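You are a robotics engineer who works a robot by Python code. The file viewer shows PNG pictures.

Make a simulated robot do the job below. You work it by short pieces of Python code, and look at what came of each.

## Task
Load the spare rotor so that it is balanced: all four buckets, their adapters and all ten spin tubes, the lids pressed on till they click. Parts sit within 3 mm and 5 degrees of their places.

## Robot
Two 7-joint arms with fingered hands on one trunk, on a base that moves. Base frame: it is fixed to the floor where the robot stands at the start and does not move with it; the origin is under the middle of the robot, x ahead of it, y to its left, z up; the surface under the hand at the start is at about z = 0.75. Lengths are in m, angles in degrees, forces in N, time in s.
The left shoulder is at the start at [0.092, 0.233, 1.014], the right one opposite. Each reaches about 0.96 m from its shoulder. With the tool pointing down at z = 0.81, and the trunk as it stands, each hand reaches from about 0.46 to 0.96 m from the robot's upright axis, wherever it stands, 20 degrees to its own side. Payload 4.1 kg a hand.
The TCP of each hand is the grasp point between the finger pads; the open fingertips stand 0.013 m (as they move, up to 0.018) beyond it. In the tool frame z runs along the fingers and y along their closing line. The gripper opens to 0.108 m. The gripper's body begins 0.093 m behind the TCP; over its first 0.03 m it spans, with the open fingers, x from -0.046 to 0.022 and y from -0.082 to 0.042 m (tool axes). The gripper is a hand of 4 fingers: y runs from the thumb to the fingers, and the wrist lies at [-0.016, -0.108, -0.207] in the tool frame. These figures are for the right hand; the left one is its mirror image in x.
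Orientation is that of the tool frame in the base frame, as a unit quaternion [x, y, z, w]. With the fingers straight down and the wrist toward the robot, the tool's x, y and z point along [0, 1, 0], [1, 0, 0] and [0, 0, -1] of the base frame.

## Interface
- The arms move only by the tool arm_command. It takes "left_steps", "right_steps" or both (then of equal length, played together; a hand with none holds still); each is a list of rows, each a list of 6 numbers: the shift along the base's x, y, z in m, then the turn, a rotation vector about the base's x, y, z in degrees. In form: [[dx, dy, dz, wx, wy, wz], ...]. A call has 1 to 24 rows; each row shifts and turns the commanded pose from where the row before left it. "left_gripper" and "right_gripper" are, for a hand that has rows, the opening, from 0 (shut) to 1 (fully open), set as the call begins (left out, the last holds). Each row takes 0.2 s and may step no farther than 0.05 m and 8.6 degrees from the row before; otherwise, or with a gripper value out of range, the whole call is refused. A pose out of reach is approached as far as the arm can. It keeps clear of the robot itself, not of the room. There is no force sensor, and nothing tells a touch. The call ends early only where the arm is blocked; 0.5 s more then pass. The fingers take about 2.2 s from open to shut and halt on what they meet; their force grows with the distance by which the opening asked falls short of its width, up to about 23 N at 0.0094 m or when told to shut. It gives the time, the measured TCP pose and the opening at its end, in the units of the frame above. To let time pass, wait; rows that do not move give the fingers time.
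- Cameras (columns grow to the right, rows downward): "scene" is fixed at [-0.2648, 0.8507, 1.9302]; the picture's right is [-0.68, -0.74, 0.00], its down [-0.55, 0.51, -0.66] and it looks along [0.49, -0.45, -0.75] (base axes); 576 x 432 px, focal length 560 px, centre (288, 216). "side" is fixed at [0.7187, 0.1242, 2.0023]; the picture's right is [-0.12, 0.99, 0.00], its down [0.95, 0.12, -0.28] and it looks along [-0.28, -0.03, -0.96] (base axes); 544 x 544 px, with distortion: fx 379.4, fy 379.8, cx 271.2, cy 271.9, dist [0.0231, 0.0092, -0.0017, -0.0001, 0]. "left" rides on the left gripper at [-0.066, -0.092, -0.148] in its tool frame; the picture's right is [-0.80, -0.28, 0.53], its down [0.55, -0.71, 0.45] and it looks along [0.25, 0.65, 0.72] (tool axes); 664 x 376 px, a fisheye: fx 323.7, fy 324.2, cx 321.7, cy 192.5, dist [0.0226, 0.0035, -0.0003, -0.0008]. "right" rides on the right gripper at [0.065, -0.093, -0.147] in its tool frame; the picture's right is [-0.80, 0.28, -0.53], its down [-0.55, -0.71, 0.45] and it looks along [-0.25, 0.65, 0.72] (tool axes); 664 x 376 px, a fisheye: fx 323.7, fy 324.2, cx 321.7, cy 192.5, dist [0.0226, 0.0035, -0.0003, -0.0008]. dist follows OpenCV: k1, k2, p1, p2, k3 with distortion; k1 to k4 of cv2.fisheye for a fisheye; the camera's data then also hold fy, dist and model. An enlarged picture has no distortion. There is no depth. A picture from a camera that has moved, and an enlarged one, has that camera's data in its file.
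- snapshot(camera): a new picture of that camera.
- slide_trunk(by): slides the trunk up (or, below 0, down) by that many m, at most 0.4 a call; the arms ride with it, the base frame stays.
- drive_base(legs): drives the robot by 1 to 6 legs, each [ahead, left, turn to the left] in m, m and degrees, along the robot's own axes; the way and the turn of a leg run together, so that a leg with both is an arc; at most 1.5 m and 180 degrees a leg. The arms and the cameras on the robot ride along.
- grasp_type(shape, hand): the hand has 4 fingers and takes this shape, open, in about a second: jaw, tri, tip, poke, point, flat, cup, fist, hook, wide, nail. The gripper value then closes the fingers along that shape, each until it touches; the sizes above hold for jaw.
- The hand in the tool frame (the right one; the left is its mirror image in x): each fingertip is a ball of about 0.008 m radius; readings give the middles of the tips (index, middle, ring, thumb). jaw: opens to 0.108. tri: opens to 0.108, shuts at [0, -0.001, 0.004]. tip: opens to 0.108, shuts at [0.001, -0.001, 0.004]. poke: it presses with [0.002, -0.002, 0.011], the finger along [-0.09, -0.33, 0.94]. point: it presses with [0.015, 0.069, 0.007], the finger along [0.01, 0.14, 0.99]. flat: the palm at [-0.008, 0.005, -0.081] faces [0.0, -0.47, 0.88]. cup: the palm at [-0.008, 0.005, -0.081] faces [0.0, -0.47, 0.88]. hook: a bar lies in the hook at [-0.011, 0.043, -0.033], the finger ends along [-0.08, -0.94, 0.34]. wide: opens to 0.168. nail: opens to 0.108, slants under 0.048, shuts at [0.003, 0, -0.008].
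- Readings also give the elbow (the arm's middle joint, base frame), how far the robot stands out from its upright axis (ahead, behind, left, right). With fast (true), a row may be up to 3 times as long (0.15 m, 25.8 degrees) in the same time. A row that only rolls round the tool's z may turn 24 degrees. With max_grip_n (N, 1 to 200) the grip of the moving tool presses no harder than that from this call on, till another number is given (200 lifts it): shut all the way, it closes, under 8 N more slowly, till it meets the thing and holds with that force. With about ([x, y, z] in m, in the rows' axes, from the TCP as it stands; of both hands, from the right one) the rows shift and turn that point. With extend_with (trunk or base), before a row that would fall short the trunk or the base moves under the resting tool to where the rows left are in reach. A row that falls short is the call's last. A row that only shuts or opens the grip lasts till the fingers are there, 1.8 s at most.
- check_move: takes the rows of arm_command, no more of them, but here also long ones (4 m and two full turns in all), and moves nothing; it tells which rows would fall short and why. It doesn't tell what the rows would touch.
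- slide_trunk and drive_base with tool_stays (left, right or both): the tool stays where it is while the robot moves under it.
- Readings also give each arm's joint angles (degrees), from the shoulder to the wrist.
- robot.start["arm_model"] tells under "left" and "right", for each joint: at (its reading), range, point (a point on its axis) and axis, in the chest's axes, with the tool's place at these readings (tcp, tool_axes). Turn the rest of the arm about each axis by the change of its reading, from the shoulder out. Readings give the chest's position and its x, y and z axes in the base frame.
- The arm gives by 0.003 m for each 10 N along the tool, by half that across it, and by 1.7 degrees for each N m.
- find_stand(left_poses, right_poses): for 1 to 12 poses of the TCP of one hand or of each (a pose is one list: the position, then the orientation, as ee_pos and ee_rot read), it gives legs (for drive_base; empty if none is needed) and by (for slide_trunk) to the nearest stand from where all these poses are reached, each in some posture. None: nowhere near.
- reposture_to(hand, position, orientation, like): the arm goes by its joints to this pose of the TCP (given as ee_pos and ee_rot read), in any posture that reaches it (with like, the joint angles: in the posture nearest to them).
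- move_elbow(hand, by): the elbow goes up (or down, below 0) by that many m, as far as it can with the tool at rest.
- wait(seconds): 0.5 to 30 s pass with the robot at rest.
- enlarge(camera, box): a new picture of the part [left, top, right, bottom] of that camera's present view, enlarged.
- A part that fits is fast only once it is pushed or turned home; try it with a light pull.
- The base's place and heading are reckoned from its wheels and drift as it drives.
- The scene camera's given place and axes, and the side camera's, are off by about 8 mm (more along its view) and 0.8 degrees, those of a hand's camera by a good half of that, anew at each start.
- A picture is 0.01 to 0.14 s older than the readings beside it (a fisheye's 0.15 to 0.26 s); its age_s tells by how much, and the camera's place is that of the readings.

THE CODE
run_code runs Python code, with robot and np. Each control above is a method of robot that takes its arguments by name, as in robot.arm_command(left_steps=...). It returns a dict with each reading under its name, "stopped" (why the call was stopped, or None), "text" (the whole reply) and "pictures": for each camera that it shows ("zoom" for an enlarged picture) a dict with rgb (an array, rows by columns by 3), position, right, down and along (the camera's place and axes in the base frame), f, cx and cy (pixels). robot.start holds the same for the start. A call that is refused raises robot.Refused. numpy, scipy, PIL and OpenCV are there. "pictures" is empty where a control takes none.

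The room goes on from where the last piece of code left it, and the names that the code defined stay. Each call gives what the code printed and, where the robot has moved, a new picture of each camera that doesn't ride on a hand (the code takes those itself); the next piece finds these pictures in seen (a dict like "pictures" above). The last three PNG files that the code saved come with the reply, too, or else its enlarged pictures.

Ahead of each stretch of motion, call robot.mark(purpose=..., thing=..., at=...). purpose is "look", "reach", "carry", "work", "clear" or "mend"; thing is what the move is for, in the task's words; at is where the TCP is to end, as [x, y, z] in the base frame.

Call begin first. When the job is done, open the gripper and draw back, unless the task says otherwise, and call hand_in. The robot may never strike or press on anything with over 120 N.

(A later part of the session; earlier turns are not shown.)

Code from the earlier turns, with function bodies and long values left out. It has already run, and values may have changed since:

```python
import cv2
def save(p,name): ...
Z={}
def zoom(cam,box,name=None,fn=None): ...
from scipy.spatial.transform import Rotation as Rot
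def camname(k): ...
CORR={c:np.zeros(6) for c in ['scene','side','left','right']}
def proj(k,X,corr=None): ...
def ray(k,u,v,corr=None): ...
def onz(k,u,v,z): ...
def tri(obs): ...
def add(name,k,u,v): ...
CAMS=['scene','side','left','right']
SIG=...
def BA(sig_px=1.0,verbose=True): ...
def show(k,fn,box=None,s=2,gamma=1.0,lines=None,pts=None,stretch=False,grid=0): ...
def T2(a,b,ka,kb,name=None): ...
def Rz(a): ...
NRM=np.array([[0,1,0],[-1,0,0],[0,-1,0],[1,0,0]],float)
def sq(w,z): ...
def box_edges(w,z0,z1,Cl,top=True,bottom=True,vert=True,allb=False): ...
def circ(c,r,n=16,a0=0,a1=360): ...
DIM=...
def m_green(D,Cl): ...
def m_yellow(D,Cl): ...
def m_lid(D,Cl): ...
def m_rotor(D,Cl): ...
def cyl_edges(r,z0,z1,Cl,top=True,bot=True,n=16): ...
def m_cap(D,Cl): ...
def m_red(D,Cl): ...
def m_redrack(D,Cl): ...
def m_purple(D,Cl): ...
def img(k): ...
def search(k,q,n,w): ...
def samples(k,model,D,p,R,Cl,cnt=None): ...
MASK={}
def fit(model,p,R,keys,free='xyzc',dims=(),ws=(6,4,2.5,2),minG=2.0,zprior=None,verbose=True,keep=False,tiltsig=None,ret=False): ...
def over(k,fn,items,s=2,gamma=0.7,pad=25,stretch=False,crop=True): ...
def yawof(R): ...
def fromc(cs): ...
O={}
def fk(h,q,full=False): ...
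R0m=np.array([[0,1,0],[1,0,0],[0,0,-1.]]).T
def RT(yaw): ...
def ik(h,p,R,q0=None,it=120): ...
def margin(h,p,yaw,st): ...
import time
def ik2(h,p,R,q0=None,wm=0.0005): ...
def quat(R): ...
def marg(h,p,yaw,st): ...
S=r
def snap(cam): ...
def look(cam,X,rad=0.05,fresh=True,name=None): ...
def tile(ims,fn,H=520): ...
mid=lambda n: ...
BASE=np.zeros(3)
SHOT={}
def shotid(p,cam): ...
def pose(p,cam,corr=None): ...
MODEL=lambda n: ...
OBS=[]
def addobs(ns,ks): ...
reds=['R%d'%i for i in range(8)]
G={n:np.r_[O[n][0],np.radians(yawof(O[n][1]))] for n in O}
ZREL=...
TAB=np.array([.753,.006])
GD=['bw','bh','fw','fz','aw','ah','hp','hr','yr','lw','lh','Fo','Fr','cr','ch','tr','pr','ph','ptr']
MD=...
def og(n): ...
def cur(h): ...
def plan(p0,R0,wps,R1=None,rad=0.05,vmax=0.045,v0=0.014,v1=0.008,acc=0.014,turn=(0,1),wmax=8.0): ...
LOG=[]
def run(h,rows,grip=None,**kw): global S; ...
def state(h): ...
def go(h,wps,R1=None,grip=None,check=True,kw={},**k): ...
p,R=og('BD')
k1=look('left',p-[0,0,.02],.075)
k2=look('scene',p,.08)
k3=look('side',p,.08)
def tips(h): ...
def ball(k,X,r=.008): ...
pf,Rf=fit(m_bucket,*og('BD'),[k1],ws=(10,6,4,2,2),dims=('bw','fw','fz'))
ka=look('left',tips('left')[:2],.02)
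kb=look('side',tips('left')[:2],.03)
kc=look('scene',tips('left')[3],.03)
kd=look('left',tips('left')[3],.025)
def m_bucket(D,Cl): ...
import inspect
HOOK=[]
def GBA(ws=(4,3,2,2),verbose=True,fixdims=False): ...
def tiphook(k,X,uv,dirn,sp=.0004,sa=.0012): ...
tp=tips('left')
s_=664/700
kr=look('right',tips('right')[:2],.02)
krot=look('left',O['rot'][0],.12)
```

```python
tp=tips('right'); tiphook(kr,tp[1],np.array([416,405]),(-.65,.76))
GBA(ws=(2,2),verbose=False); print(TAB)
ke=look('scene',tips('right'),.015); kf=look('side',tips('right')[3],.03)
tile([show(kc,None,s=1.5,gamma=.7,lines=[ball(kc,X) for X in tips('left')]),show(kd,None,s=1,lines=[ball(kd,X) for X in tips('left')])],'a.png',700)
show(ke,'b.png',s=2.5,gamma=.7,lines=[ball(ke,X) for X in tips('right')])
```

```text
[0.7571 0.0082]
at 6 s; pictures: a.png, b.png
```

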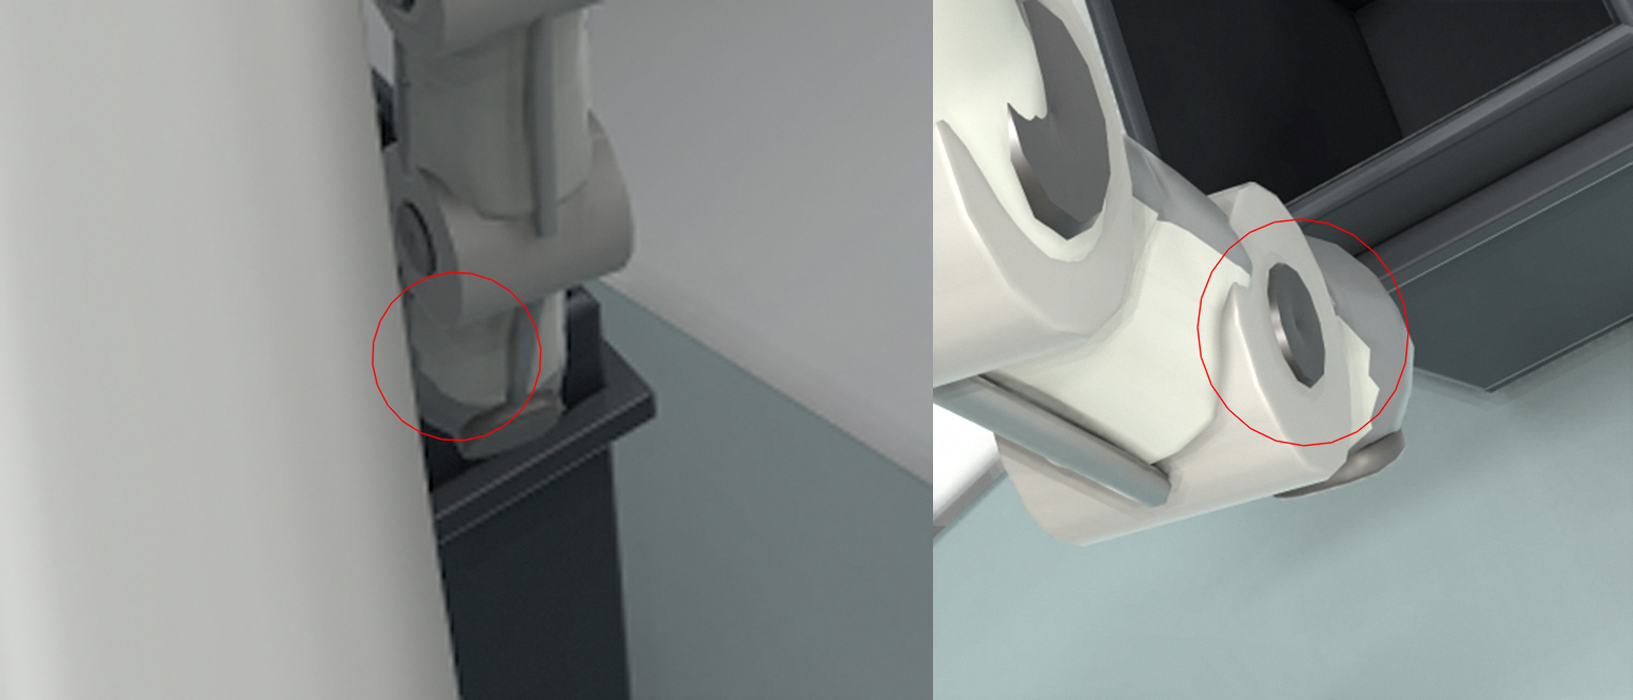

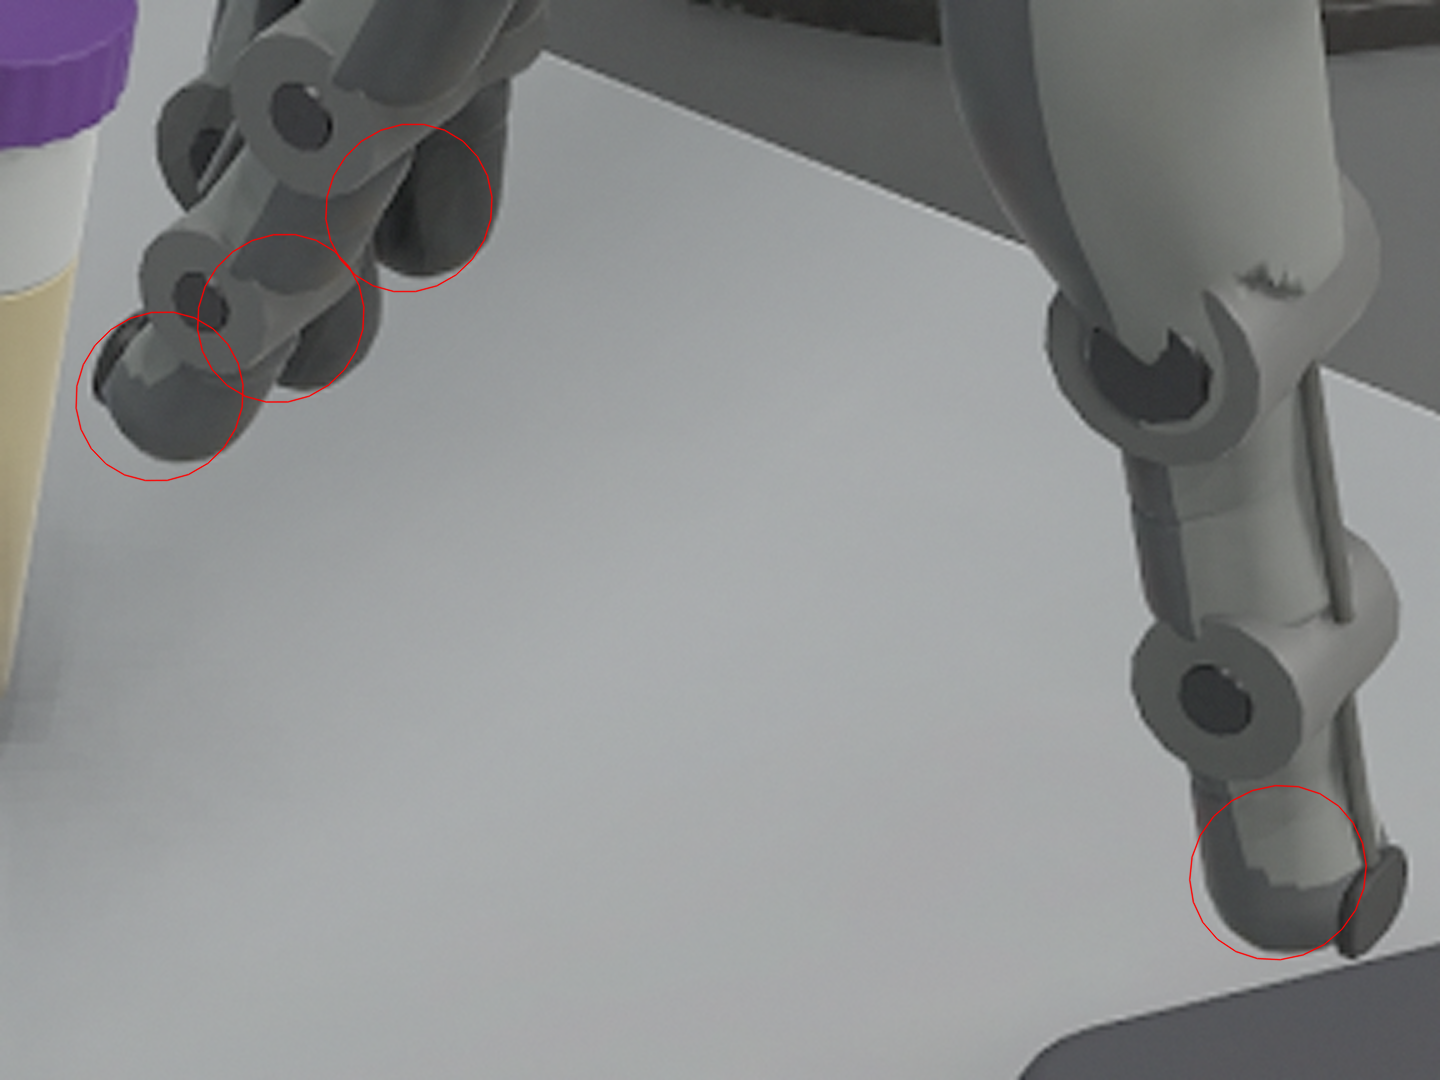

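```python
tp=tips('right')
tiphook(ke,tp[0],np.array([183,385])/2.5,(-.4,.9),.0007,.001); tiphook(ke,tp[2],np.array([428,200])/2.5,(-.2,.98),.0007,.001); tiphook(ke,tp[3],np.array([1288,873])/2.5,(.1,1),.0007,.001)
tiphook(kc,tips('left')[3],np.array([486,360])/1.62,(0,1),.0006,.002)
GBA(ws=(3,2,2)); print({d:round(v*1000,1) for d,v in DIM.items()}); print(G['BD'])
```

```text
scene [-9.7 -4.8 -2.9] [-0.47 -0.36 -0.04] sd [1.7 1.  1.6]
side [4.4 4.7 6.2] [ 0.17 -0.47  0.12] sd [0.8 1.1 1.1]
left [-4.4  3.3 -3.1] [-0.33 -0.3   0.18] sd [0.5 0.5 0.8]
right [3.7 0.8 1.8] [-0.26 -0.2  -0.01] sd [0.6 0.5 0.9]
base [-0.0024 -0.0014  0.0036] table [0.7546 0.0082] rot [0.4038 0.0751 0.8374 0.17  ] sd [0.0007 0.0004 0.001 ]
poor []
hooks [array([-0.2,  0.5]), array([-0.2, -0.3]), array([0.9, 0.4]), array([-0.6,  0.9]), array([-0.5,  0.4]), array([ 1. , -0.5]), array([-0.9, -0.4])]
{'bw': 52.5, 'bh': 76.7, 'fw': 59.2, 'fz': 60.6, 'ft': 3.0, 'aw': 45.7, 'ah': 83.4, 'hp': 22.4, 'hr': 8.7, 'yr': 15.2, 'lw': 59.1, 'lh': 54.2, 'Fo': 65.6, 'Fi': 55.5, 'Fr': 76.6, 'cr': 10.1, 'ch': 11.5, 'tr': 7.9, 'tl': 100.0, 'pr': 16.7, 'ph': 11.5, 'ptr': 14.5, 'pl': 110.0}
[ 0.5077  0.3346  0.8395 -0.0731]
at 6 s; pictures: none, as the robot has not moved
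```

```python
def tcp_for(p,yaw,inhand): return np.array(p)-RT(yaw)@np.array(inhand)
p,R=og('BD'); y=yawof(R)
tgt=tcp_for(p,y,[.002,0,-.002])
robot.mark(purpose='reach',thing='bucket',at=[*map(float,tgt)])
go('left',[tgt],y)
run('left',[[0]*6],0.0,max_grip_n=16); state('left'); print(S['left_fingertips'])
k1=look('left',p-[0,0,.02],.07)
pf,Rf=fit(m_bucket,*og('BD'),[k1],free='xyzabc',ws=(12,8,5,3,2))
print(pf-p)
over(k1,'a.png',[(m_bucket,pf,Rf)],gamma=.6,crop=False,s=1.3)
```

```text
t 6.8 left [0.5065 0.3333 0.8385] rpy [ 0.    0.   -4.54] open 0.0784 q [60.4, 74.2, -45.3, 94.2, -107.6, 68.0, -150.3] elbow [0.1361, 0.5585, 1.0054]
  off by [-1.0603  0.6522  1.0256]
t 8.7 left [0.5067 0.3331 0.8381] rpy [ 0.    0.   -4.46] open 0.0476 q [60.4, 74.1, -45.3, 94.2, -107.6, 68.0, -150.3] elbow [0.1344, 0.5598, 1.005]
[[-0.0088, 0.031, 0.0041], [0.0095, 0.0311, 0.0037], [0.0269, -0.0078, -0.0641], [0.0029, -0.0324, 0.0033]]
m_bucket [0.5073 0.3348 0.8381] [-0.06  0.02 -4.53] {} n 204 inl 0.84
[-0.0004  0.0001 -0.0014]
at 9 s; pictures: scene, side, a.png
```

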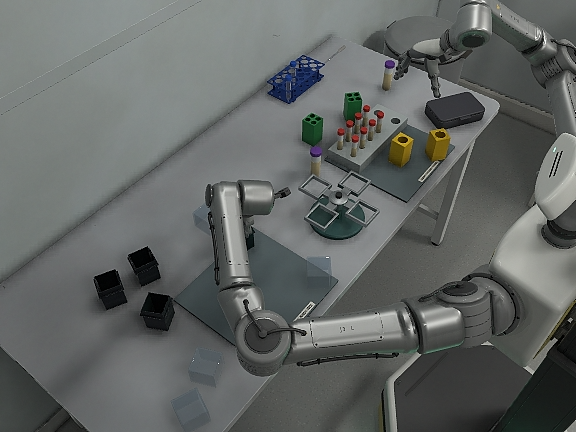

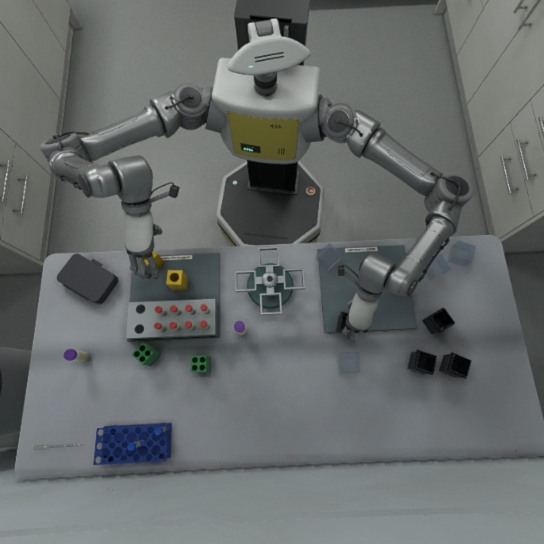

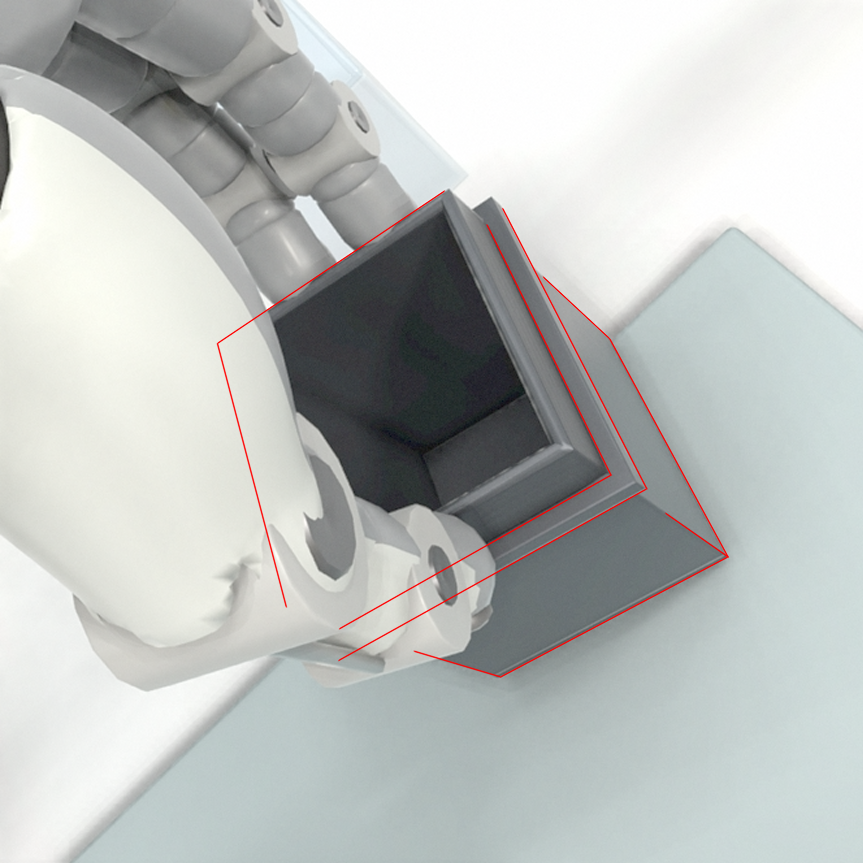

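```python
def inhand(h,p,R):
    t,Rt=cur(h); return Rt.T@(p-t),Rt.T@R
def held(h,IH):
    t,Rt=cur(h); return t+Rt@IH[0],Rt@IH[1]
def slots():
    p,R=og('rot'); return {n:p+R@np.array(d)*DIM['Fr'] for n,d in {'px':[1,0,0],'mx':[-1,0,0],'py':[0,1,0],'my':[0,-1,0]}.items()},yawof(R)
SL,ry=slots()
IH=inhand('left',pf,Rf); print(IH[0])
robot.mark(purpose='carry',thing='bucket',at=[*map(float,SL['my']+[0,0,.019])])
t,_=cur('left')
go('left',[t+[0,0,.045]],v1=.02,v0=.006)
k1=look('left',held('left',IH)[0]-[0,0,.02],.07)
pf,Rf=fit(m_bucket,*held('left',IH),[k1],free='xyzabc',ws=(12,8,5,3,2))
print(inhand('left',pf,Rf)[0],S['left_fingertips'])
over(k1,'a.png',[(m_bucket,pf,Rf)],gamma=.6,crop=False,s=1.3)
```

```text
[ 0.0017  0.0005 -0.    ]
t 9.8 left [0.5087 0.3343 0.8828] rpy [ 0.    0.   -4.46] open 0.047 q [64.5, 74.7, -44.2, 92.7, -104.7, 72.1, -152.0] elbow [0.1377, 0.556, 1.0223]
  off by [ 2.   1.2 -0.3]
m_bucket [0.5097 0.3369 0.8798] [-0.64  1.65 -4.7 ] {} n 199 inl 0.77
[0.0026 0.0008 0.003 ] [[-0.0085, 0.0296, 0.0038], [0.0099, 0.0305, 0.0034], [0.0275, -0.0042, -0.0707], [0.0029, -0.0324, 0.0033]]
at 10 s; pictures: scene, side, a.png
```

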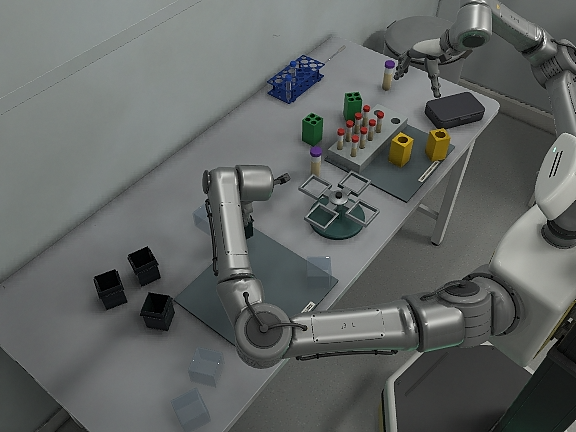

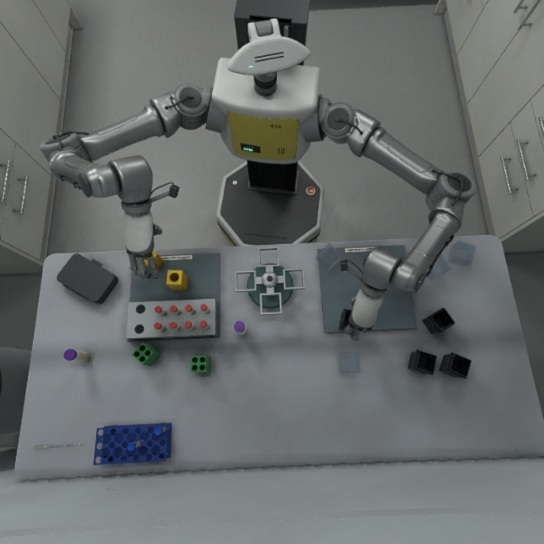

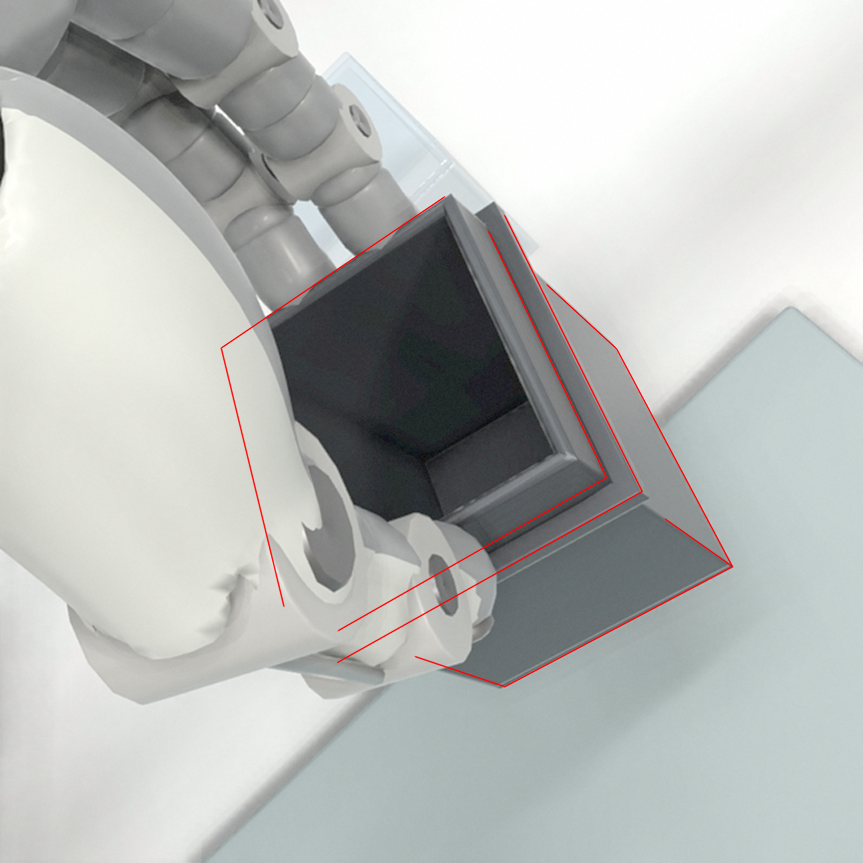

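```python
def fitm(model,p,R,keys,n=14,sp=.0015,sr=1.0,free='xyzabc',ws=(5,3,2,2),seed=0,verbose=True,**kw):
    rg=np.random.default_rng(seed); best=[]
    for i in range(n):
        dp=rg.normal(0,sp,3)*(i>0)*[c in free for c in 'xyz']; dr=rg.normal(0,sr,3)*(i>0)*[c in free for c in 'abc']
        p2,R2=fit(model,p+dp,Rot.from_rotvec(dr,degrees=True).as_matrix()@R,keys,free=free,ws=ws if i else (10,6)+tuple(ws),verbose=False,**kw)
        best.append((score(model,p2,R2,keys),p2,R2))
    best.sort(key=lambda b:-b[0])
    if verbose:
        for s,p2,R2 in best[:3]: print('  score %.3f'%s,p2,Rot.from_matrix(R2).as_euler('xyz',degrees=True).round(2))
    return best[0][1:]
def score(model,p,R,keys):
    out=[]
    for k in keys:
        Cl=R.T@(pose(Z[k],camname(k))[0]-p); X,dX,cnt=samples(k,model,DIM,p,R,Cl)
        q=proj(k,X); tg=proj(k,X+dX*1e-3)-q; tg/=np.linalg.norm(tg,axis=1)[:,None]+1e-12; n=np.c_[tg[:,1],-tg[:,0]]
        t,Gm=search(k,q,n,3); v=np.exp(-0.5*(t/1.0)**2)*Gm/(Gm+5)
        if k in MASK: v=v*MASK[k](q,X)
        out.append(v.mean())
    return float(np.mean(out))
hov=tcp_for(SL['my']+[0,0,DIM['bh']+.009],ry,IH[0])
t,_=cur('left')
go('left',[np.r_[t[:2],.965],np.r_[hov[:2],.965],hov],ry,rad=[.06,.03],v0=.02)
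ph,Rh=held('left',IH)
ks=[look('left',ph-[0,0,.035],.075),look('right',ph-[0,0,.045],.07),look('side',ph-[0,0,.04],.07),look('scene',ph-[0,0,.04],.07)]
tile([over(k,None,[(m_bucket,ph,Rh),(m_rotor,*og('rot'))],crop=False,s=1) for k in ks[:2]],'a.png',700)
tile([over(k,None,[(m_bucket,ph,Rh),(m_rotor,*og('rot'))],crop=False,s=1) for k in ks[2:]],'b.png',600)
```

```text
t 13.4 left [ 0.4147 -0.003   0.9231] rpy [0.09 0.07 9.49] open 0.0467 q [98.4, 39.7, -65.2, 101.5, -111.4, 99.0, -92.1] elbow [0.2901, 0.3278, 1.1157]
  off by [-1.8322 -0.8564 -0.0386]
at 13 s; pictures: scene, side, a.png, b.png
```

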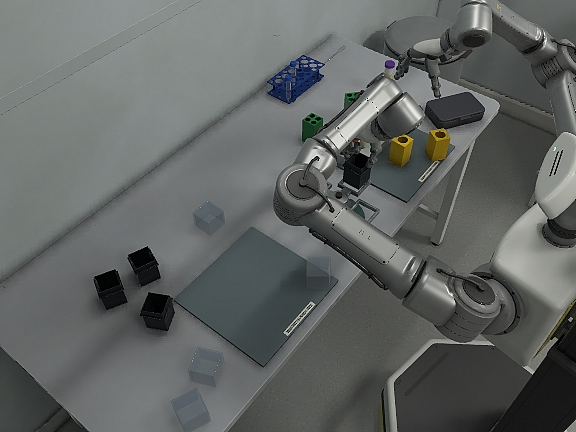

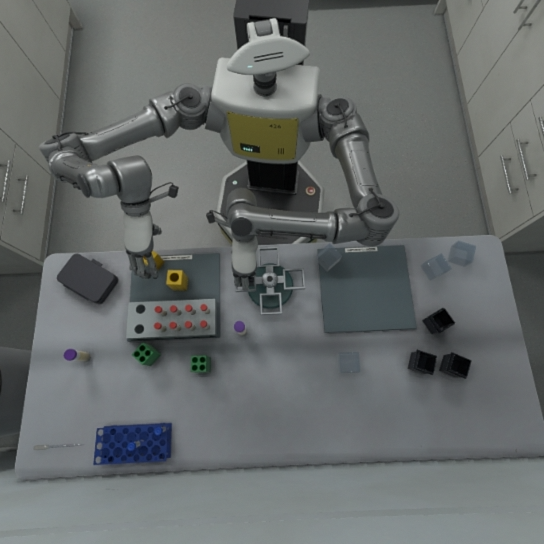

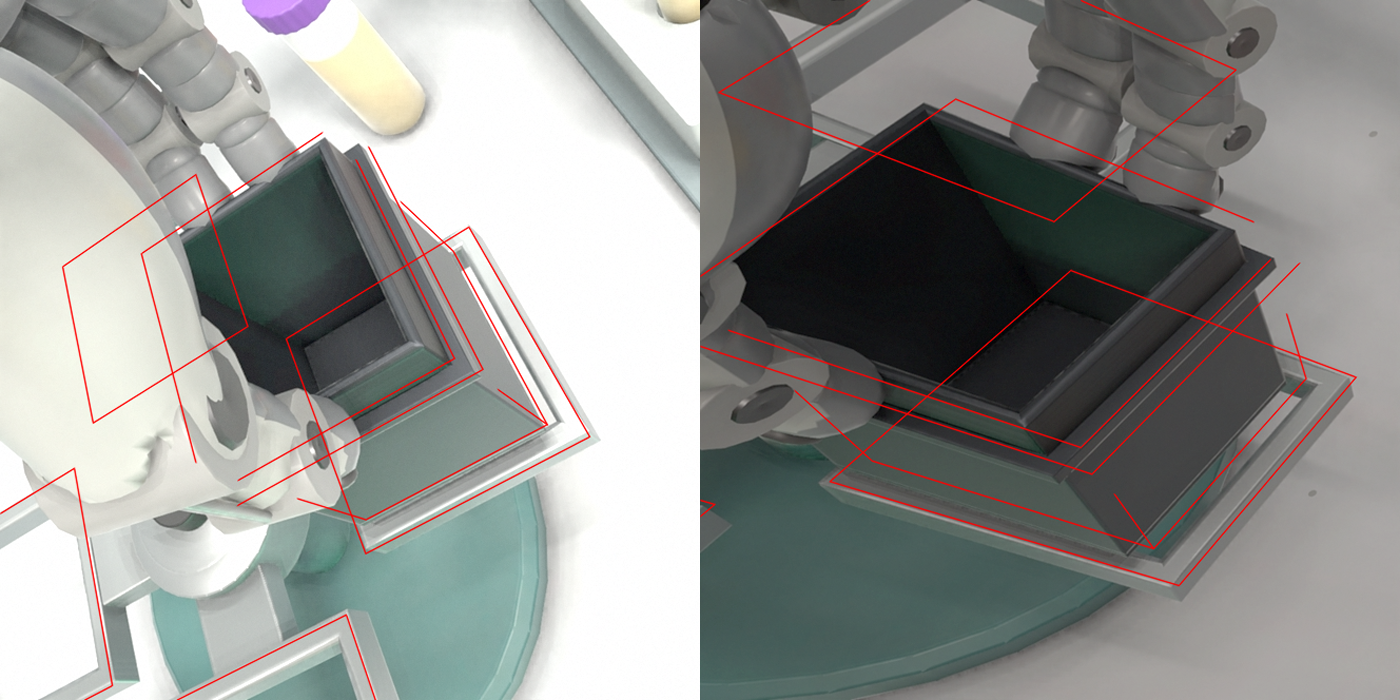

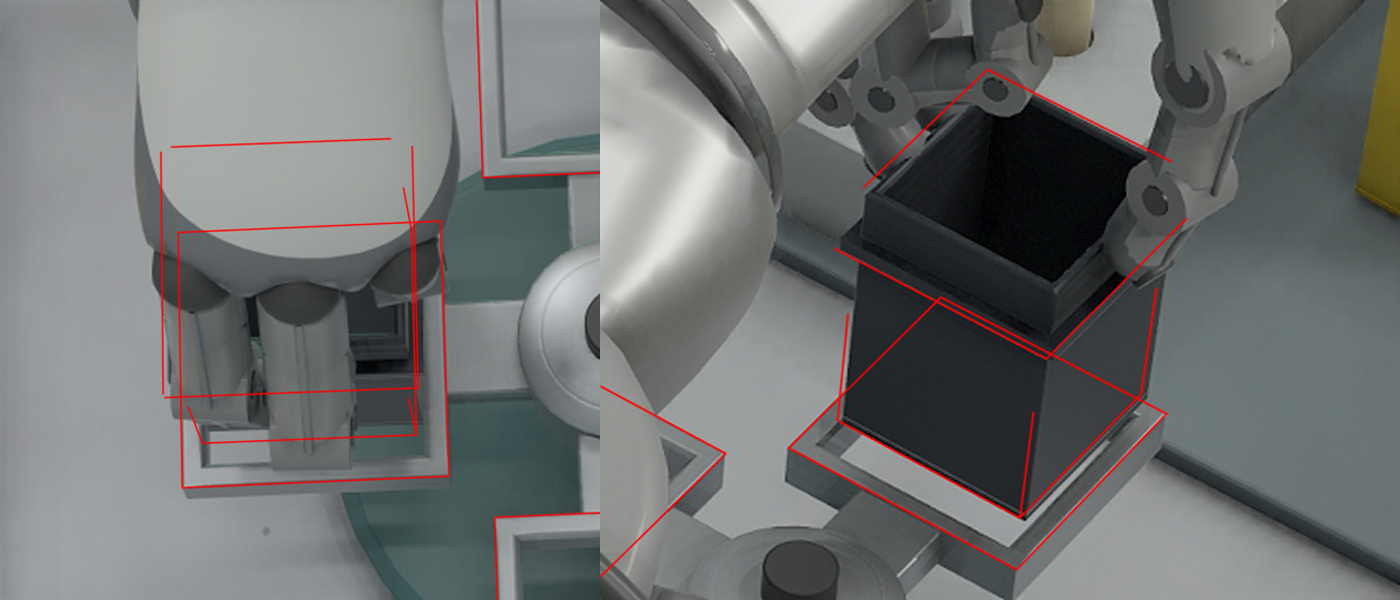

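```python
def boxes(model,p,R):
    D=DIM; nm=model.__name__
    if nm=='m_bucket': B=[(D['bw'],-D['bh'],0),(D['fw'],-D['bh']+D['fz']-D['ft'],-D['bh']+D['fz'])]
    elif nm in('m_green','m_yellow'): B=[(D['aw'],-D['ah'],0)]
    elif nm in('m_red','m_redrack','m_cap'): B=[(2*D['cr']*.95,-D['ch'],0),(2*D['tr']*.95,-D['tl'],0)]
    elif nm in('m_purple','m_pcap'): B=[(2*D['pr']*.95,-D['ph'],0),(2*D['ptr']*.95,-D['pl'],0)]
    else: B=[]
    return [(p,R,np.array([-w/2,-w/2,z0]),np.array([w/2,w/2,z1])) for w,z0,z1 in B]
def hitbox(C,X,b,g):
    p,R,lo,hi=b; o=R.T@(C-p); d=(X-C)@R; d=np.where(np.abs(d)<1e-9,1e-9,d)
    t0,t1=(lo-g-o)/d,(hi+g-o)/d; a=np.minimum(t0,t1).max(1); e=np.maximum(t0,t1).min(1)
    return (a<e)&(a<1-(2.5*max(g,0)+.0005)/np.linalg.norm(d,axis=1))&(e>0)
def handballs(h):
    t,R=cur(h); f=np.array(S[h+'_fingertips']); sx=1 if h=='left' else -1; B=[]
    def chain(pts):
        for (a,ra),(b,rb) in zip(pts[:-1],pts[1:]):
            for s in np.linspace(0,1,5): B.append((t+R@(a+(b-a)*s),ra+(rb-ra)*s))
    for i in range(3): chain([(f[i],.009),(f[i]+[0,.006,-.02],.012),(np.array([f[i][0],.045,-.06]),.012),(np.array([f[i][0],.025,-.095]),.014)])
    chain([(f[3],.0095),(f[3]+[0,-.005,-.018],.0125),(f[3]*[1,.7,1]+[0,-.022,-.045],.015),(np.array([0,-.038,-.085]),.021),(np.array([.012*sx,-.04,-.13]),.03)])
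    chain([(np.array([.012*sx,.01,-.11]),.035),(np.array([.016*sx,-.07,-.17]),.035)])
    return B
def hitballs(C,X,B):
    d=X-C; L=np.linalg.norm(d,axis=1); d=d/L[:,None]; m=np.zeros(len(X),bool)
    for c,r in B:
        s=d@(c-C); m|=(s<L+r*.3)&(((c-C)@(c-C)-s*s)<r*r)
    return m
def joint(items,keys,h,ws=(10,6,4,3,2,2),shots=True,ssig=(.0015,.3),psig=(.004,3.0),fs=None):
    # items: [model,p,R,free]; hand pictures get their own small pose shift
    items=[list(i) for i in items]; HB=handballs(h) if h else []
    sids=[]
    for k in keys:
        pose(Z[k],camname(k))
        if shots and camname(k) in('left','right') and Z[k]['sid'] not in sids: sids.append(Z[k]['sid']); SHOT.setdefault(Z[k]['sid'],np.zeros(6))
    X0=[np.zeros(6) for _ in items]; IX=[['xyzabc'.index(c) for c in it[3]] for it in items]
    def po(i): return items[i][1]+X0[i][:3],cv2.Rodrigues(X0[i][3:].copy())[0]@items[i][2]
    var=[(X0[i],j,psig[0] if j<3 else np.radians(psig[1])) for i in range(len(items)) for j in IX[i]]+[(SHOT[s],j,ssig[0] if j<3 else np.radians(ssig[1])) for s in sids for j in range(6)]
    for w in ws:
        data=[]; BX=[boxes(items[i][0],*po(i)) for i in range(len(items))]
        for k in keys:
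            C=pose(Z[k],camname(k))[0]; hh,wd=Z[k]['rgb'].shape[:2]
            for i,it in enumerate(items):
                p,R=po(i); X,dX,cnt=samples(k,it[0],DIM,p,R,R.T@(C-p)); q=proj(k,X)
                ok=(q[:,0]>3)&(q[:,1]>3)&(q[:,0]<wd-3)&(q[:,1]<hh-3)&~hitballs(C,X,HB)
                for j in range(len(items)):
                    for b in BX[j]: ok&=~hitbox(C,X,b,(-.0012 if it[0].__name__ not in('m_red','m_cap','m_purple','m_pcap','m_redrack') else -.003) if j==i else .0005)
                if k in MASK: ok&=MASK[k](q,X)
                if ok.sum()<4: continue
                X,dX,q=X[ok],dX[ok],q[ok]; tg=proj(k,X+dX*1e-3)-q; tg/=np.linalg.norm(tg,axis=1)[:,None]+1e-12; n=np.c_[tg[:,1],-tg[:,0]]
                sc=max(1,Z[k]['f']/np.linalg.norm(C-p)/3000)
                t,Gm=search(k,q,n,round(w*sc)); g=Gm>(0.8 if it[0].__name__.startswith('m_lid') else 1.5)
                data.append((k,i,((X-p)@R)[g],(q+t[:,None]*n)[g],n[g]/sc,len(X),Gm[g]))
        for _ in range(3):
            H=np.diag([1/v[2]**2 for v in var]); b=np.array([v[0][v[1]]/v[2]**2 for v in var]); sc_=[]
            for k,i,Xl,e,n,tot,Gm in data:
                if not len(Xl): continue
                def res():
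                    p,R=po(i); return ((proj(k,Xl@R.T+p)-e)*n).sum(1)
                r0=res(); I=[a for a,v in enumerate(var) if v[0] is X0[i] or v[0] is SHOT.get(Z[k]['sid'])]; J=[]
                sc_.append((k,i,float((np.exp(-.5*r0**2)*Gm/(Gm+3)).sum()),tot))
                if not I: continue
                for a in I:
                    v=var[a]; v[0][v[1]]+=1e-5; J.append((res()-r0)/1e-5); v[0][v[1]]-=1e-5
                J=np.array(J).T; W=1/(1+(r0/max(.6,w/4))**2)/.7**2*min(1,30/len(r0))
                H[np.ix_(I,I)]+=J.T@(J*W[:,None]); b[I]+=J.T@(W*r0)
            dx=-np.linalg.solve(H,b)
            for v,d in zip(var,dx): v[0][v[1]]+=d
    return [po(i) for i in range(len(items))],sc_,data,np.sqrt(np.diag(np.linalg.inv(H)))
def jointm(items,keys,h,n=8,sp=.0015,sr=1.2,verbose=True,**kw):
    rg=np.random.default_rng(1); out=[]
    sids={Z[k]['sid'] for k in keys if pose(Z[k],camname(k)) and camname(k) in('left','right')}
    for s in sids: SHOT.setdefault(s,np.zeros(6))
    s0={s:SHOT[s].copy() for s in sids}; base=[list(i) for i in items]
    for t in range(n):
        its=[list(i) for i in base]
        for s in sids: SHOT[s][:]=s0[s]
        if t:
            for it in its:
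                if it[3]:
                    it[1]=it[1]+rg.normal(0,sp,3)*[c in it[3] for c in 'xyz']; it[2]=Rot.from_rotvec(rg.normal(0,sr,3)*[c in it[3] for c in 'abc'],degrees=True).as_matrix()@it[2]
        P_,sc,data,sd=joint(its,keys,h,ws=[(16,10,6,4,3,2),(10,6,4,3,2),(6,4,3,2)][t%3],**kw)
        out.append((sum(s[2] for s in sc)/sum(s[3] for s in sc),P_,{s:SHOT[s].copy() for s in sids},sc,sd,data))
        if t==n//2:
            bb=max(out,key=lambda o:o[0])
            for it,pr in zip(base,bb[1]): it[1],it[2]=pr
            s0=bb[2]; sp*=.6; sr*=.6
    out.sort(key=lambda o:-o[0]); b=out[0]
    for s in sids: SHOT[s][:]=b[2][s]
    if verbose:
        for o in out[:3]: print('  score %.3f'%o[0],o[1][0][0],Rot.from_matrix(o[1][0][1]).as_euler('xyz',degrees=True).round(2))
        print('  ',[(k,i,round(s/t,2),t) for k,i,s,t in b[3]]); print('   shots',{s[0]:((v[:3]*1000).round(1).tolist(),np.degrees(v[3:]).round(2).tolist()) for s,v in b[2].items()},'sd',b[4][:6].round(4))
    global LAST; LAST=b[5]; jointm.items=items
    return b[1]
def view(keys,poses,fn,H=700,gamma=.7,stretch=False):
    ims=[]
    for k in keys:
        s=H/Z[k]['rgb'].shape[0]; im=show(k,None,s=s,gamma=gamma,stretch=stretch)
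        for kk,i,Xl,e,n,tot,Gm in LAST:
            if kk!=k or not len(Xl): continue
            p,R=poses[i]
            for q in proj(k,Xl@R.T+p): cv2.circle(im,tuple(int(round(x*16)) for x in q*s-.5),14,(255,0,0) if i==0 else (0,120,255),-1,cv2.LINE_AA,4)
        ims.append(im)
    tile(ims,fn,H)
kw1=look('left',og('rot')[0],.12); kw2=look('right',og('rot')[0],.12)
t=time.time()
ps=jointm([(m_bucket,ph+[-.002,0,0],Rh,'xyzabc'),(m_rotor,*og('rot'),'')],ks+[kw1,kw2],'left'); print(time.time()-t)
view(ks[:2],ps,'a.png'); view(ks[2:],ps,'b.png',600)
def report(ps,tgt,length):
    p,R=ps; b=p-R[:,2]*length
    print('top-target',((p-tgt)*1000).round(1),'bottom-target',((b-tgt)*1000).round(1),'rpy',Rot.from_matrix(R).as_euler('xyz',degrees=True).round(2))
report(ps[0],SL['my'],DIM['bh'])
```

```text
score 0.698 [ 0.4124 -0.0006  0.9238] [-0.01  0.31  9.02]
  score 0.695 [ 0.4124 -0.0006  0.9237] [-0.    0.3   9.02]
  score 0.692 [ 0.4124 -0.0006  0.9237] [0.   0.29 9.02]
   [('l_27', 0, 0.76, 175), ('l_27', 1, 0.78, 102), ('r_28', 0, 0.66, 187), ('r_28', 1, 0.75, 73), ('si_29', 0, 0.54, 21), ('si_29', 1, 0.58, 102), ('sc_30', 0, 0.59, 170), ('sc_30', 1, 0.68, 94), ('l_31', 0, 0.75, 167), ('l_31', 1, 0.77, 182), ('r_32', 0, 0.67, 175), ('r_32', 1, 0.73, 124)]
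   shots {'right': ([1.3, -1.1, 0.4], [-0.03, 0.03, -0.03]), 'left': ([-1.0, -1.0, 0.7], [0.23, 0.13, -0.14])} sd [0.0001 0.0001 0.0001 0.0016 0.0016 0.0015]
2.743069648742676
top-target [-4.4 -0.3 86.3] bottom-target [-4.8 -0.3  9.6] rpy [-0.01  0.31  9.02]
at 13 s; pictures: a.png, b.png
```

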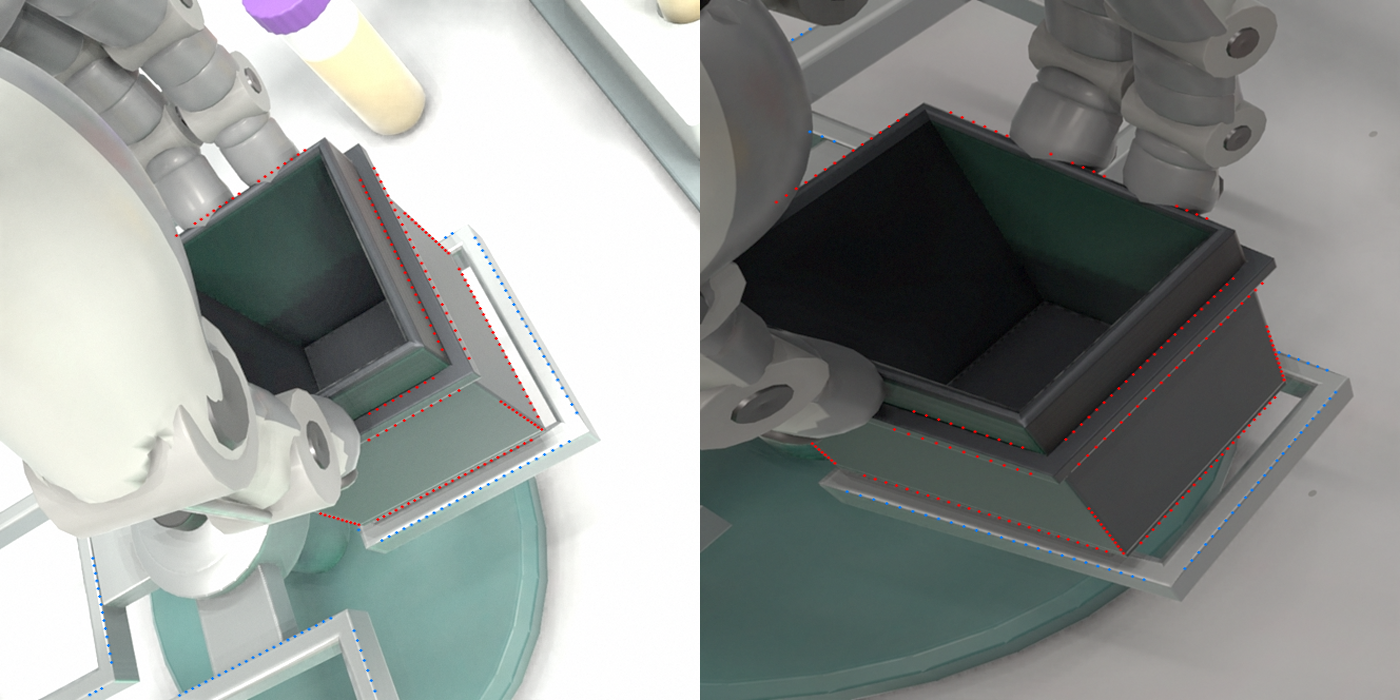

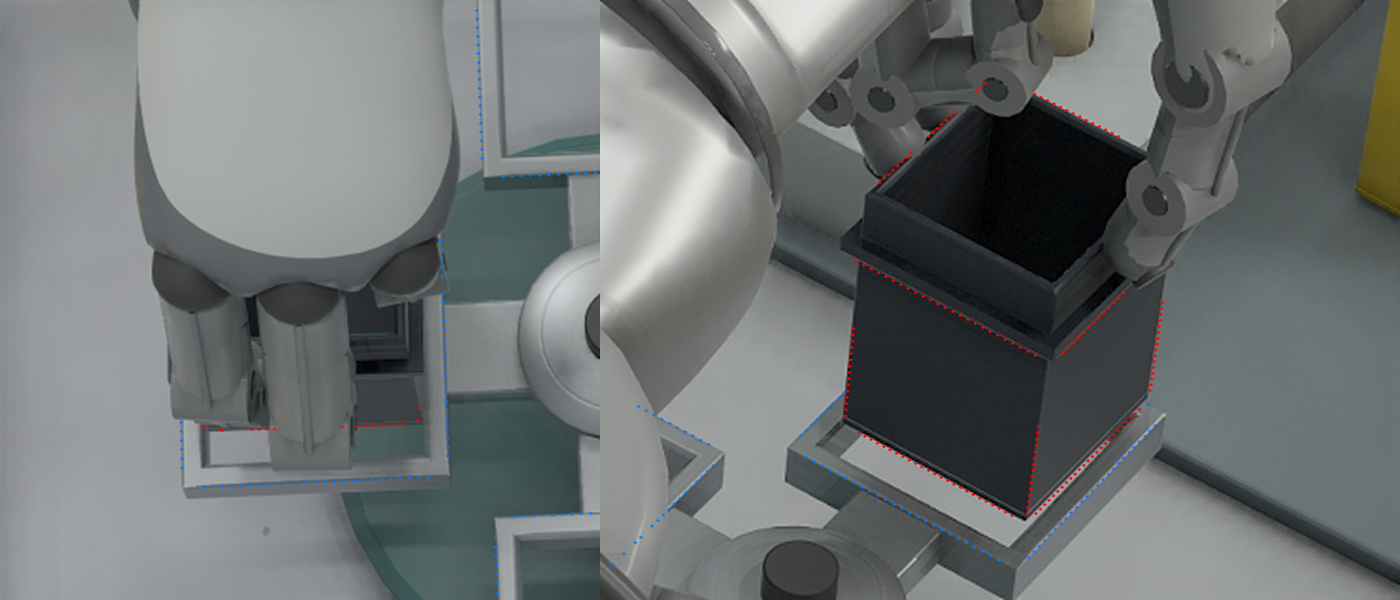

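```python
def delta(h,ps,pg,Rg):
    t,_=cur(h); p,R=ps; dR=Rg@R.T
    return pg+dR@(t-p)-t, Rot.from_matrix(dR).as_rotvec(degrees=True)
def nudge(h,ps,pg,Rg,n=2,**kw):
    d,w=delta(h,ps,pg,Rg); t0,_=cur(h)
    run(h,[[*map(float,d/n),*map(float,w/n)]]*n,**kw); print('asked',(d*1000).round(1),w.round(2),'got',((cur(h)[0]-t0)*1000).round(1))
def pics(X,h,rad=.075,wide=True,cams=('left','right','side','scene')):
    ks=[look(c,X,rad) for c in cams]
    if wide: ks+=[look(c,og('rot')[0],.125,fresh=False) for c in cams if c in('left','right')]
    return [k for k in ks if k]
STAT=[(m_rotor,*og('rot'),'')]
def measure(h,model,IH,length,tgt,extra=(),rad=.075,n=8,cams=('left','right','side','scene'),free='xyzabc',**kw):
    ph,Rh=held(h,IH); ks=pics(ph-[0,0,length*.55],h,rad,cams=cams)
    ps=jointm([(model,ph,Rh,free)]+STAT+list(extra),ks,h,n=n,**kw); report(ps[0],tgt,length)
    return ps,ks,inhand(h,*ps[0])
IH=inhand('left',*ps[0])
nudge('left',ps[0],SL['my']+[0,0,DIM['bh']+.003],Rz(ry))
ps,ks,IH=measure('left',m_bucket,IH,DIM['bh'],SL['my'])
view(ks[:2],ps,'a.png')
```

```text
asked [ 4.4  0.3 -6.6] [ 0.06 -0.3   0.72] got [ 4.5  1.3 -7.6]
  score 0.709 [0.4162 0.     0.9169] [-0.16 -0.03  9.41]
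  score 0.709 [0.4162 0.     0.9169] [-0.17 -0.03  9.41]
  score 0.708 [0.4162 0.     0.9169] [-0.17 -0.03  9.41]
   [('l_33', 0, 0.77, 180), ('l_33', 1, 0.8, 110), ('r_34', 0, 0.7, 184), ('r_34', 1, 0.72, 68), ('si_35', 0, 0.6, 14), ('si_35', 1, 0.55, 105), ('sc_36', 0, 0.66, 165), ('sc_36', 1, 0.59, 108), ('l_37', 0, 0.76, 170), ('l_37', 1, 0.78, 188), ('r_38', 0, 0.69, 174), ('r_38', 1, 0.71, 109)]
   shots {'right': ([1.6, 0.9, 0.6], [-0.37, -0.04, 0.1]), 'left': ([-2.4, 0.8, 0.6], [0.22, 0.04, -0.08])} sd [0.0001 0.0001 0.0001 0.0016 0.0017 0.0016]
top-target [-0.5  0.4 79.5] bottom-target [-0.4  0.2  2.8] rpy [-0.16 -0.03  9.41]
at 14 s; pictures: scene, side, a.png
```

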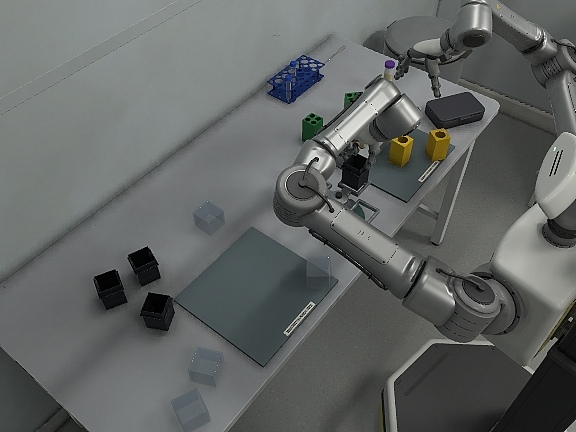

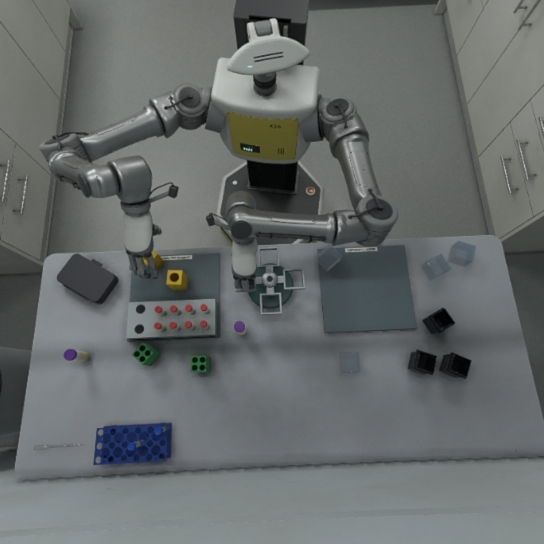

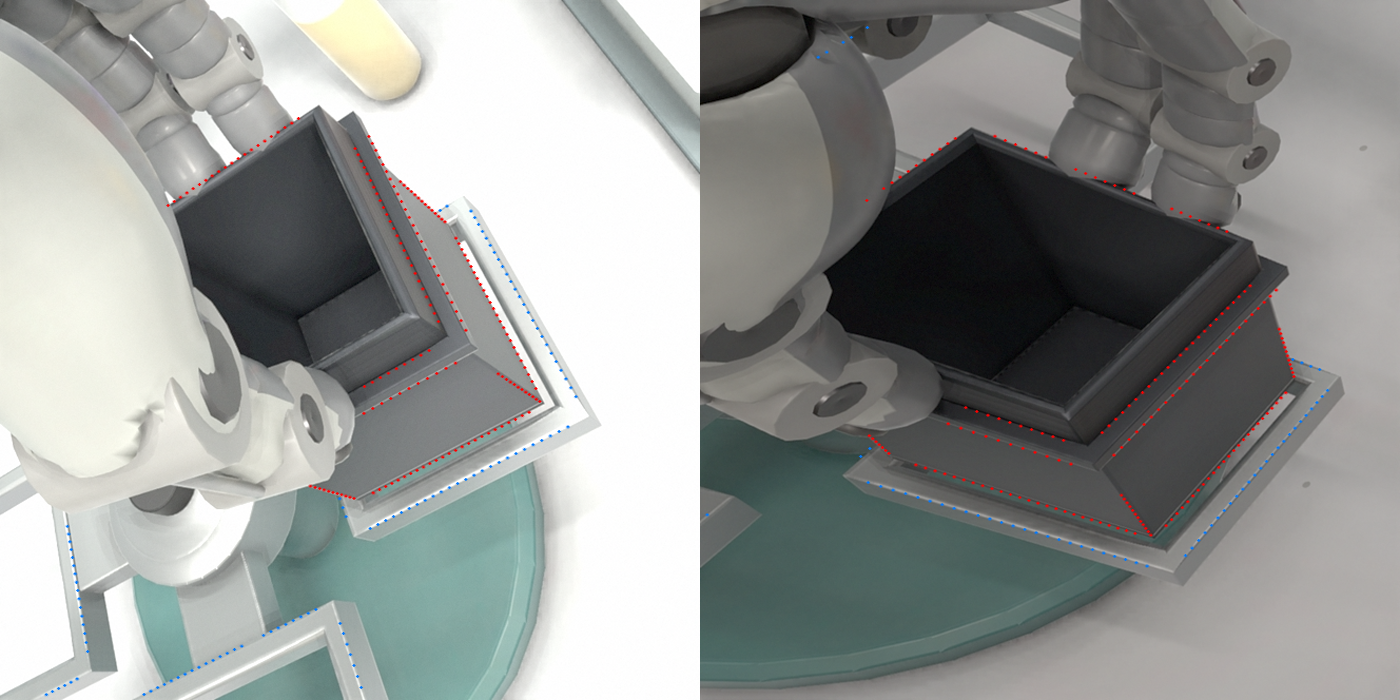

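```python
CMD={h:[np.array(S[h+'_ee_pos'],float),Rot.from_quat(S[h+'_ee_rot']).as_matrix()] for h in('left','right')}
CMD['left'][0]+=[-.0005,-.0005,.0005]
def meas(h): return np.array(S[h+'_ee_pos'],float),Rot.from_quat(S[h+'_ee_rot']).as_matrix()
def cur(h): return CMD[h][0].copy(),CMD[h][1].copy()
def track(h,rows,gain=.3):
    for r in rows:
        CMD[h][0]=CMD[h][0]+r[:3]; CMD[h][1]=Rot.from_rotvec(r[3:],degrees=True).as_matrix()@CMD[h][1]
    p,R=meas(h); e=p-CMD[h][0]; w=Rot.from_matrix(R@CMD[h][1].T).as_rotvec()
    if np.linalg.norm(e)>.003: print('  !! reading minus command',(e*1000).round(1),np.degrees(w).round(1))
    if S['stopped']: gain=1
    CMD[h][0]+=gain*e; CMD[h][1]=Rot.from_rotvec(w*gain).as_matrix()@CMD[h][1]
    track.e=e
def run(h,rows,grip=None,gain=.3,**kw):
    global S
    for i in range(0,len(rows),24):
        a={h+'_steps':rows[i:i+24]}
        if grip is not None and i==0: a[h+'_gripper']=float(grip)
        S=robot.arm_command(**a,**kw); LOG.append(S['text']); track(h,rows[i:i+24],gain)
        if S['stopped']: print('STOPPED',S['stopped']); print(S['text']); raise RuntimeError('stopped')
    return S
def state(h):
    p,R=meas(h); e=Rot.from_matrix(R@R0m.T).as_euler('xyz',degrees=True)
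    print('t',S['time_s'],h,p,'err',(track.e*1000).round(1),'rpy',e.round(2),'open',S[h+'_opening'],'q',[round(x) for x in S[h+'_joint angles']],'elbow',S[h+'_elbow'])
def sink(h,ps,pg,Rg,first=(.004,.005),vmax=.02,v1=.003,**kw):
    # sideways correction in the first row, then straight down
    d,w=delta(h,ps,pg,Rg); rows=[]; left=-d[2]
    p,R=ps
    for i,f in enumerate(first):
        rows.append([float(d[0])*(i==0),float(d[1])*(i==0),-f,*map(float,w*(i==0))]); left-=f
    rows+=plan(np.zeros(3),np.eye(3),[np.array([0,0,-left])],v0=.008,v1=v1,vmax=vmax,acc=.008)
    run(h,rows,**kw); state(h)
SEAT=DIM['bh']-DIM['fz']+DIM['ft']
sink('left',ps[0],SL['my']+[0,0,SEAT+.0003],Rz(ry),first=(.002,.004,.005))
ps,ks,IH2=measure('left',m_bucket,IH,.02,SL['my'],rad=.06); print(IH[0],IH2[0])
view(ks[:2],ps,'a.png'); view(ks[2:4],ps,'b.png',600)
```

```text
t 16.2 left [ 0.42   -0.0036  0.8558] err [ 0.8 -1.1 -0.1] rpy [ 0.72 -0.15 10.55] open 0.0464 q [94, 38, -70, 103, -117, 96, -88] elbow [0.2981, 0.3235, 1.0823]
  score 0.662 [ 0.4185 -0.0031  0.8543] [ 2.21  0.41 10.08]
  score 0.655 [ 0.4189 -0.003   0.8544] [ 2.13  0.65 10.25]
  score 0.654 [ 0.4185 -0.0031  0.8544] [ 2.28  0.39 10.1 ]
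   [('l_39', 0, 0.7, 170), ('l_39', 1, 0.79, 44), ('r_40', 0, 0.66, 164), ('r_40', 1, 0.9, 38), ('si_41', 0, 0.4, 19), ('si_41', 1, 0.6, 32), ('sc_42', 0, 0.52, 139), ('sc_42', 1, 0.58, 75), ('l_43', 0, 0.72, 150), ('l_43', 1, 0.64, 157), ('r_44', 0, 0.69, 151), ('r_44', 1, 0.68, 80)]
   shots {'left': ([0.3, -3.0, 2.1], [0.32, 0.89, -0.19]), 'right': ([1.4, 0.6, 1.4], [-0.33, 0.09, -0.04])} sd [0.0001 0.0001 0.0001 0.0017 0.0015 0.0015]
top-target [ 1.8 -2.7 16.9] bottom-target [ 1.5 -2.  -3.1] rpy [ 2.21  0.41 10.08]
[ 0.0022 -0.0027 -0.0014] [-0.0001 -0.001   0.0015]
at 16 s; pictures: scene, side, a.png, b.png
```

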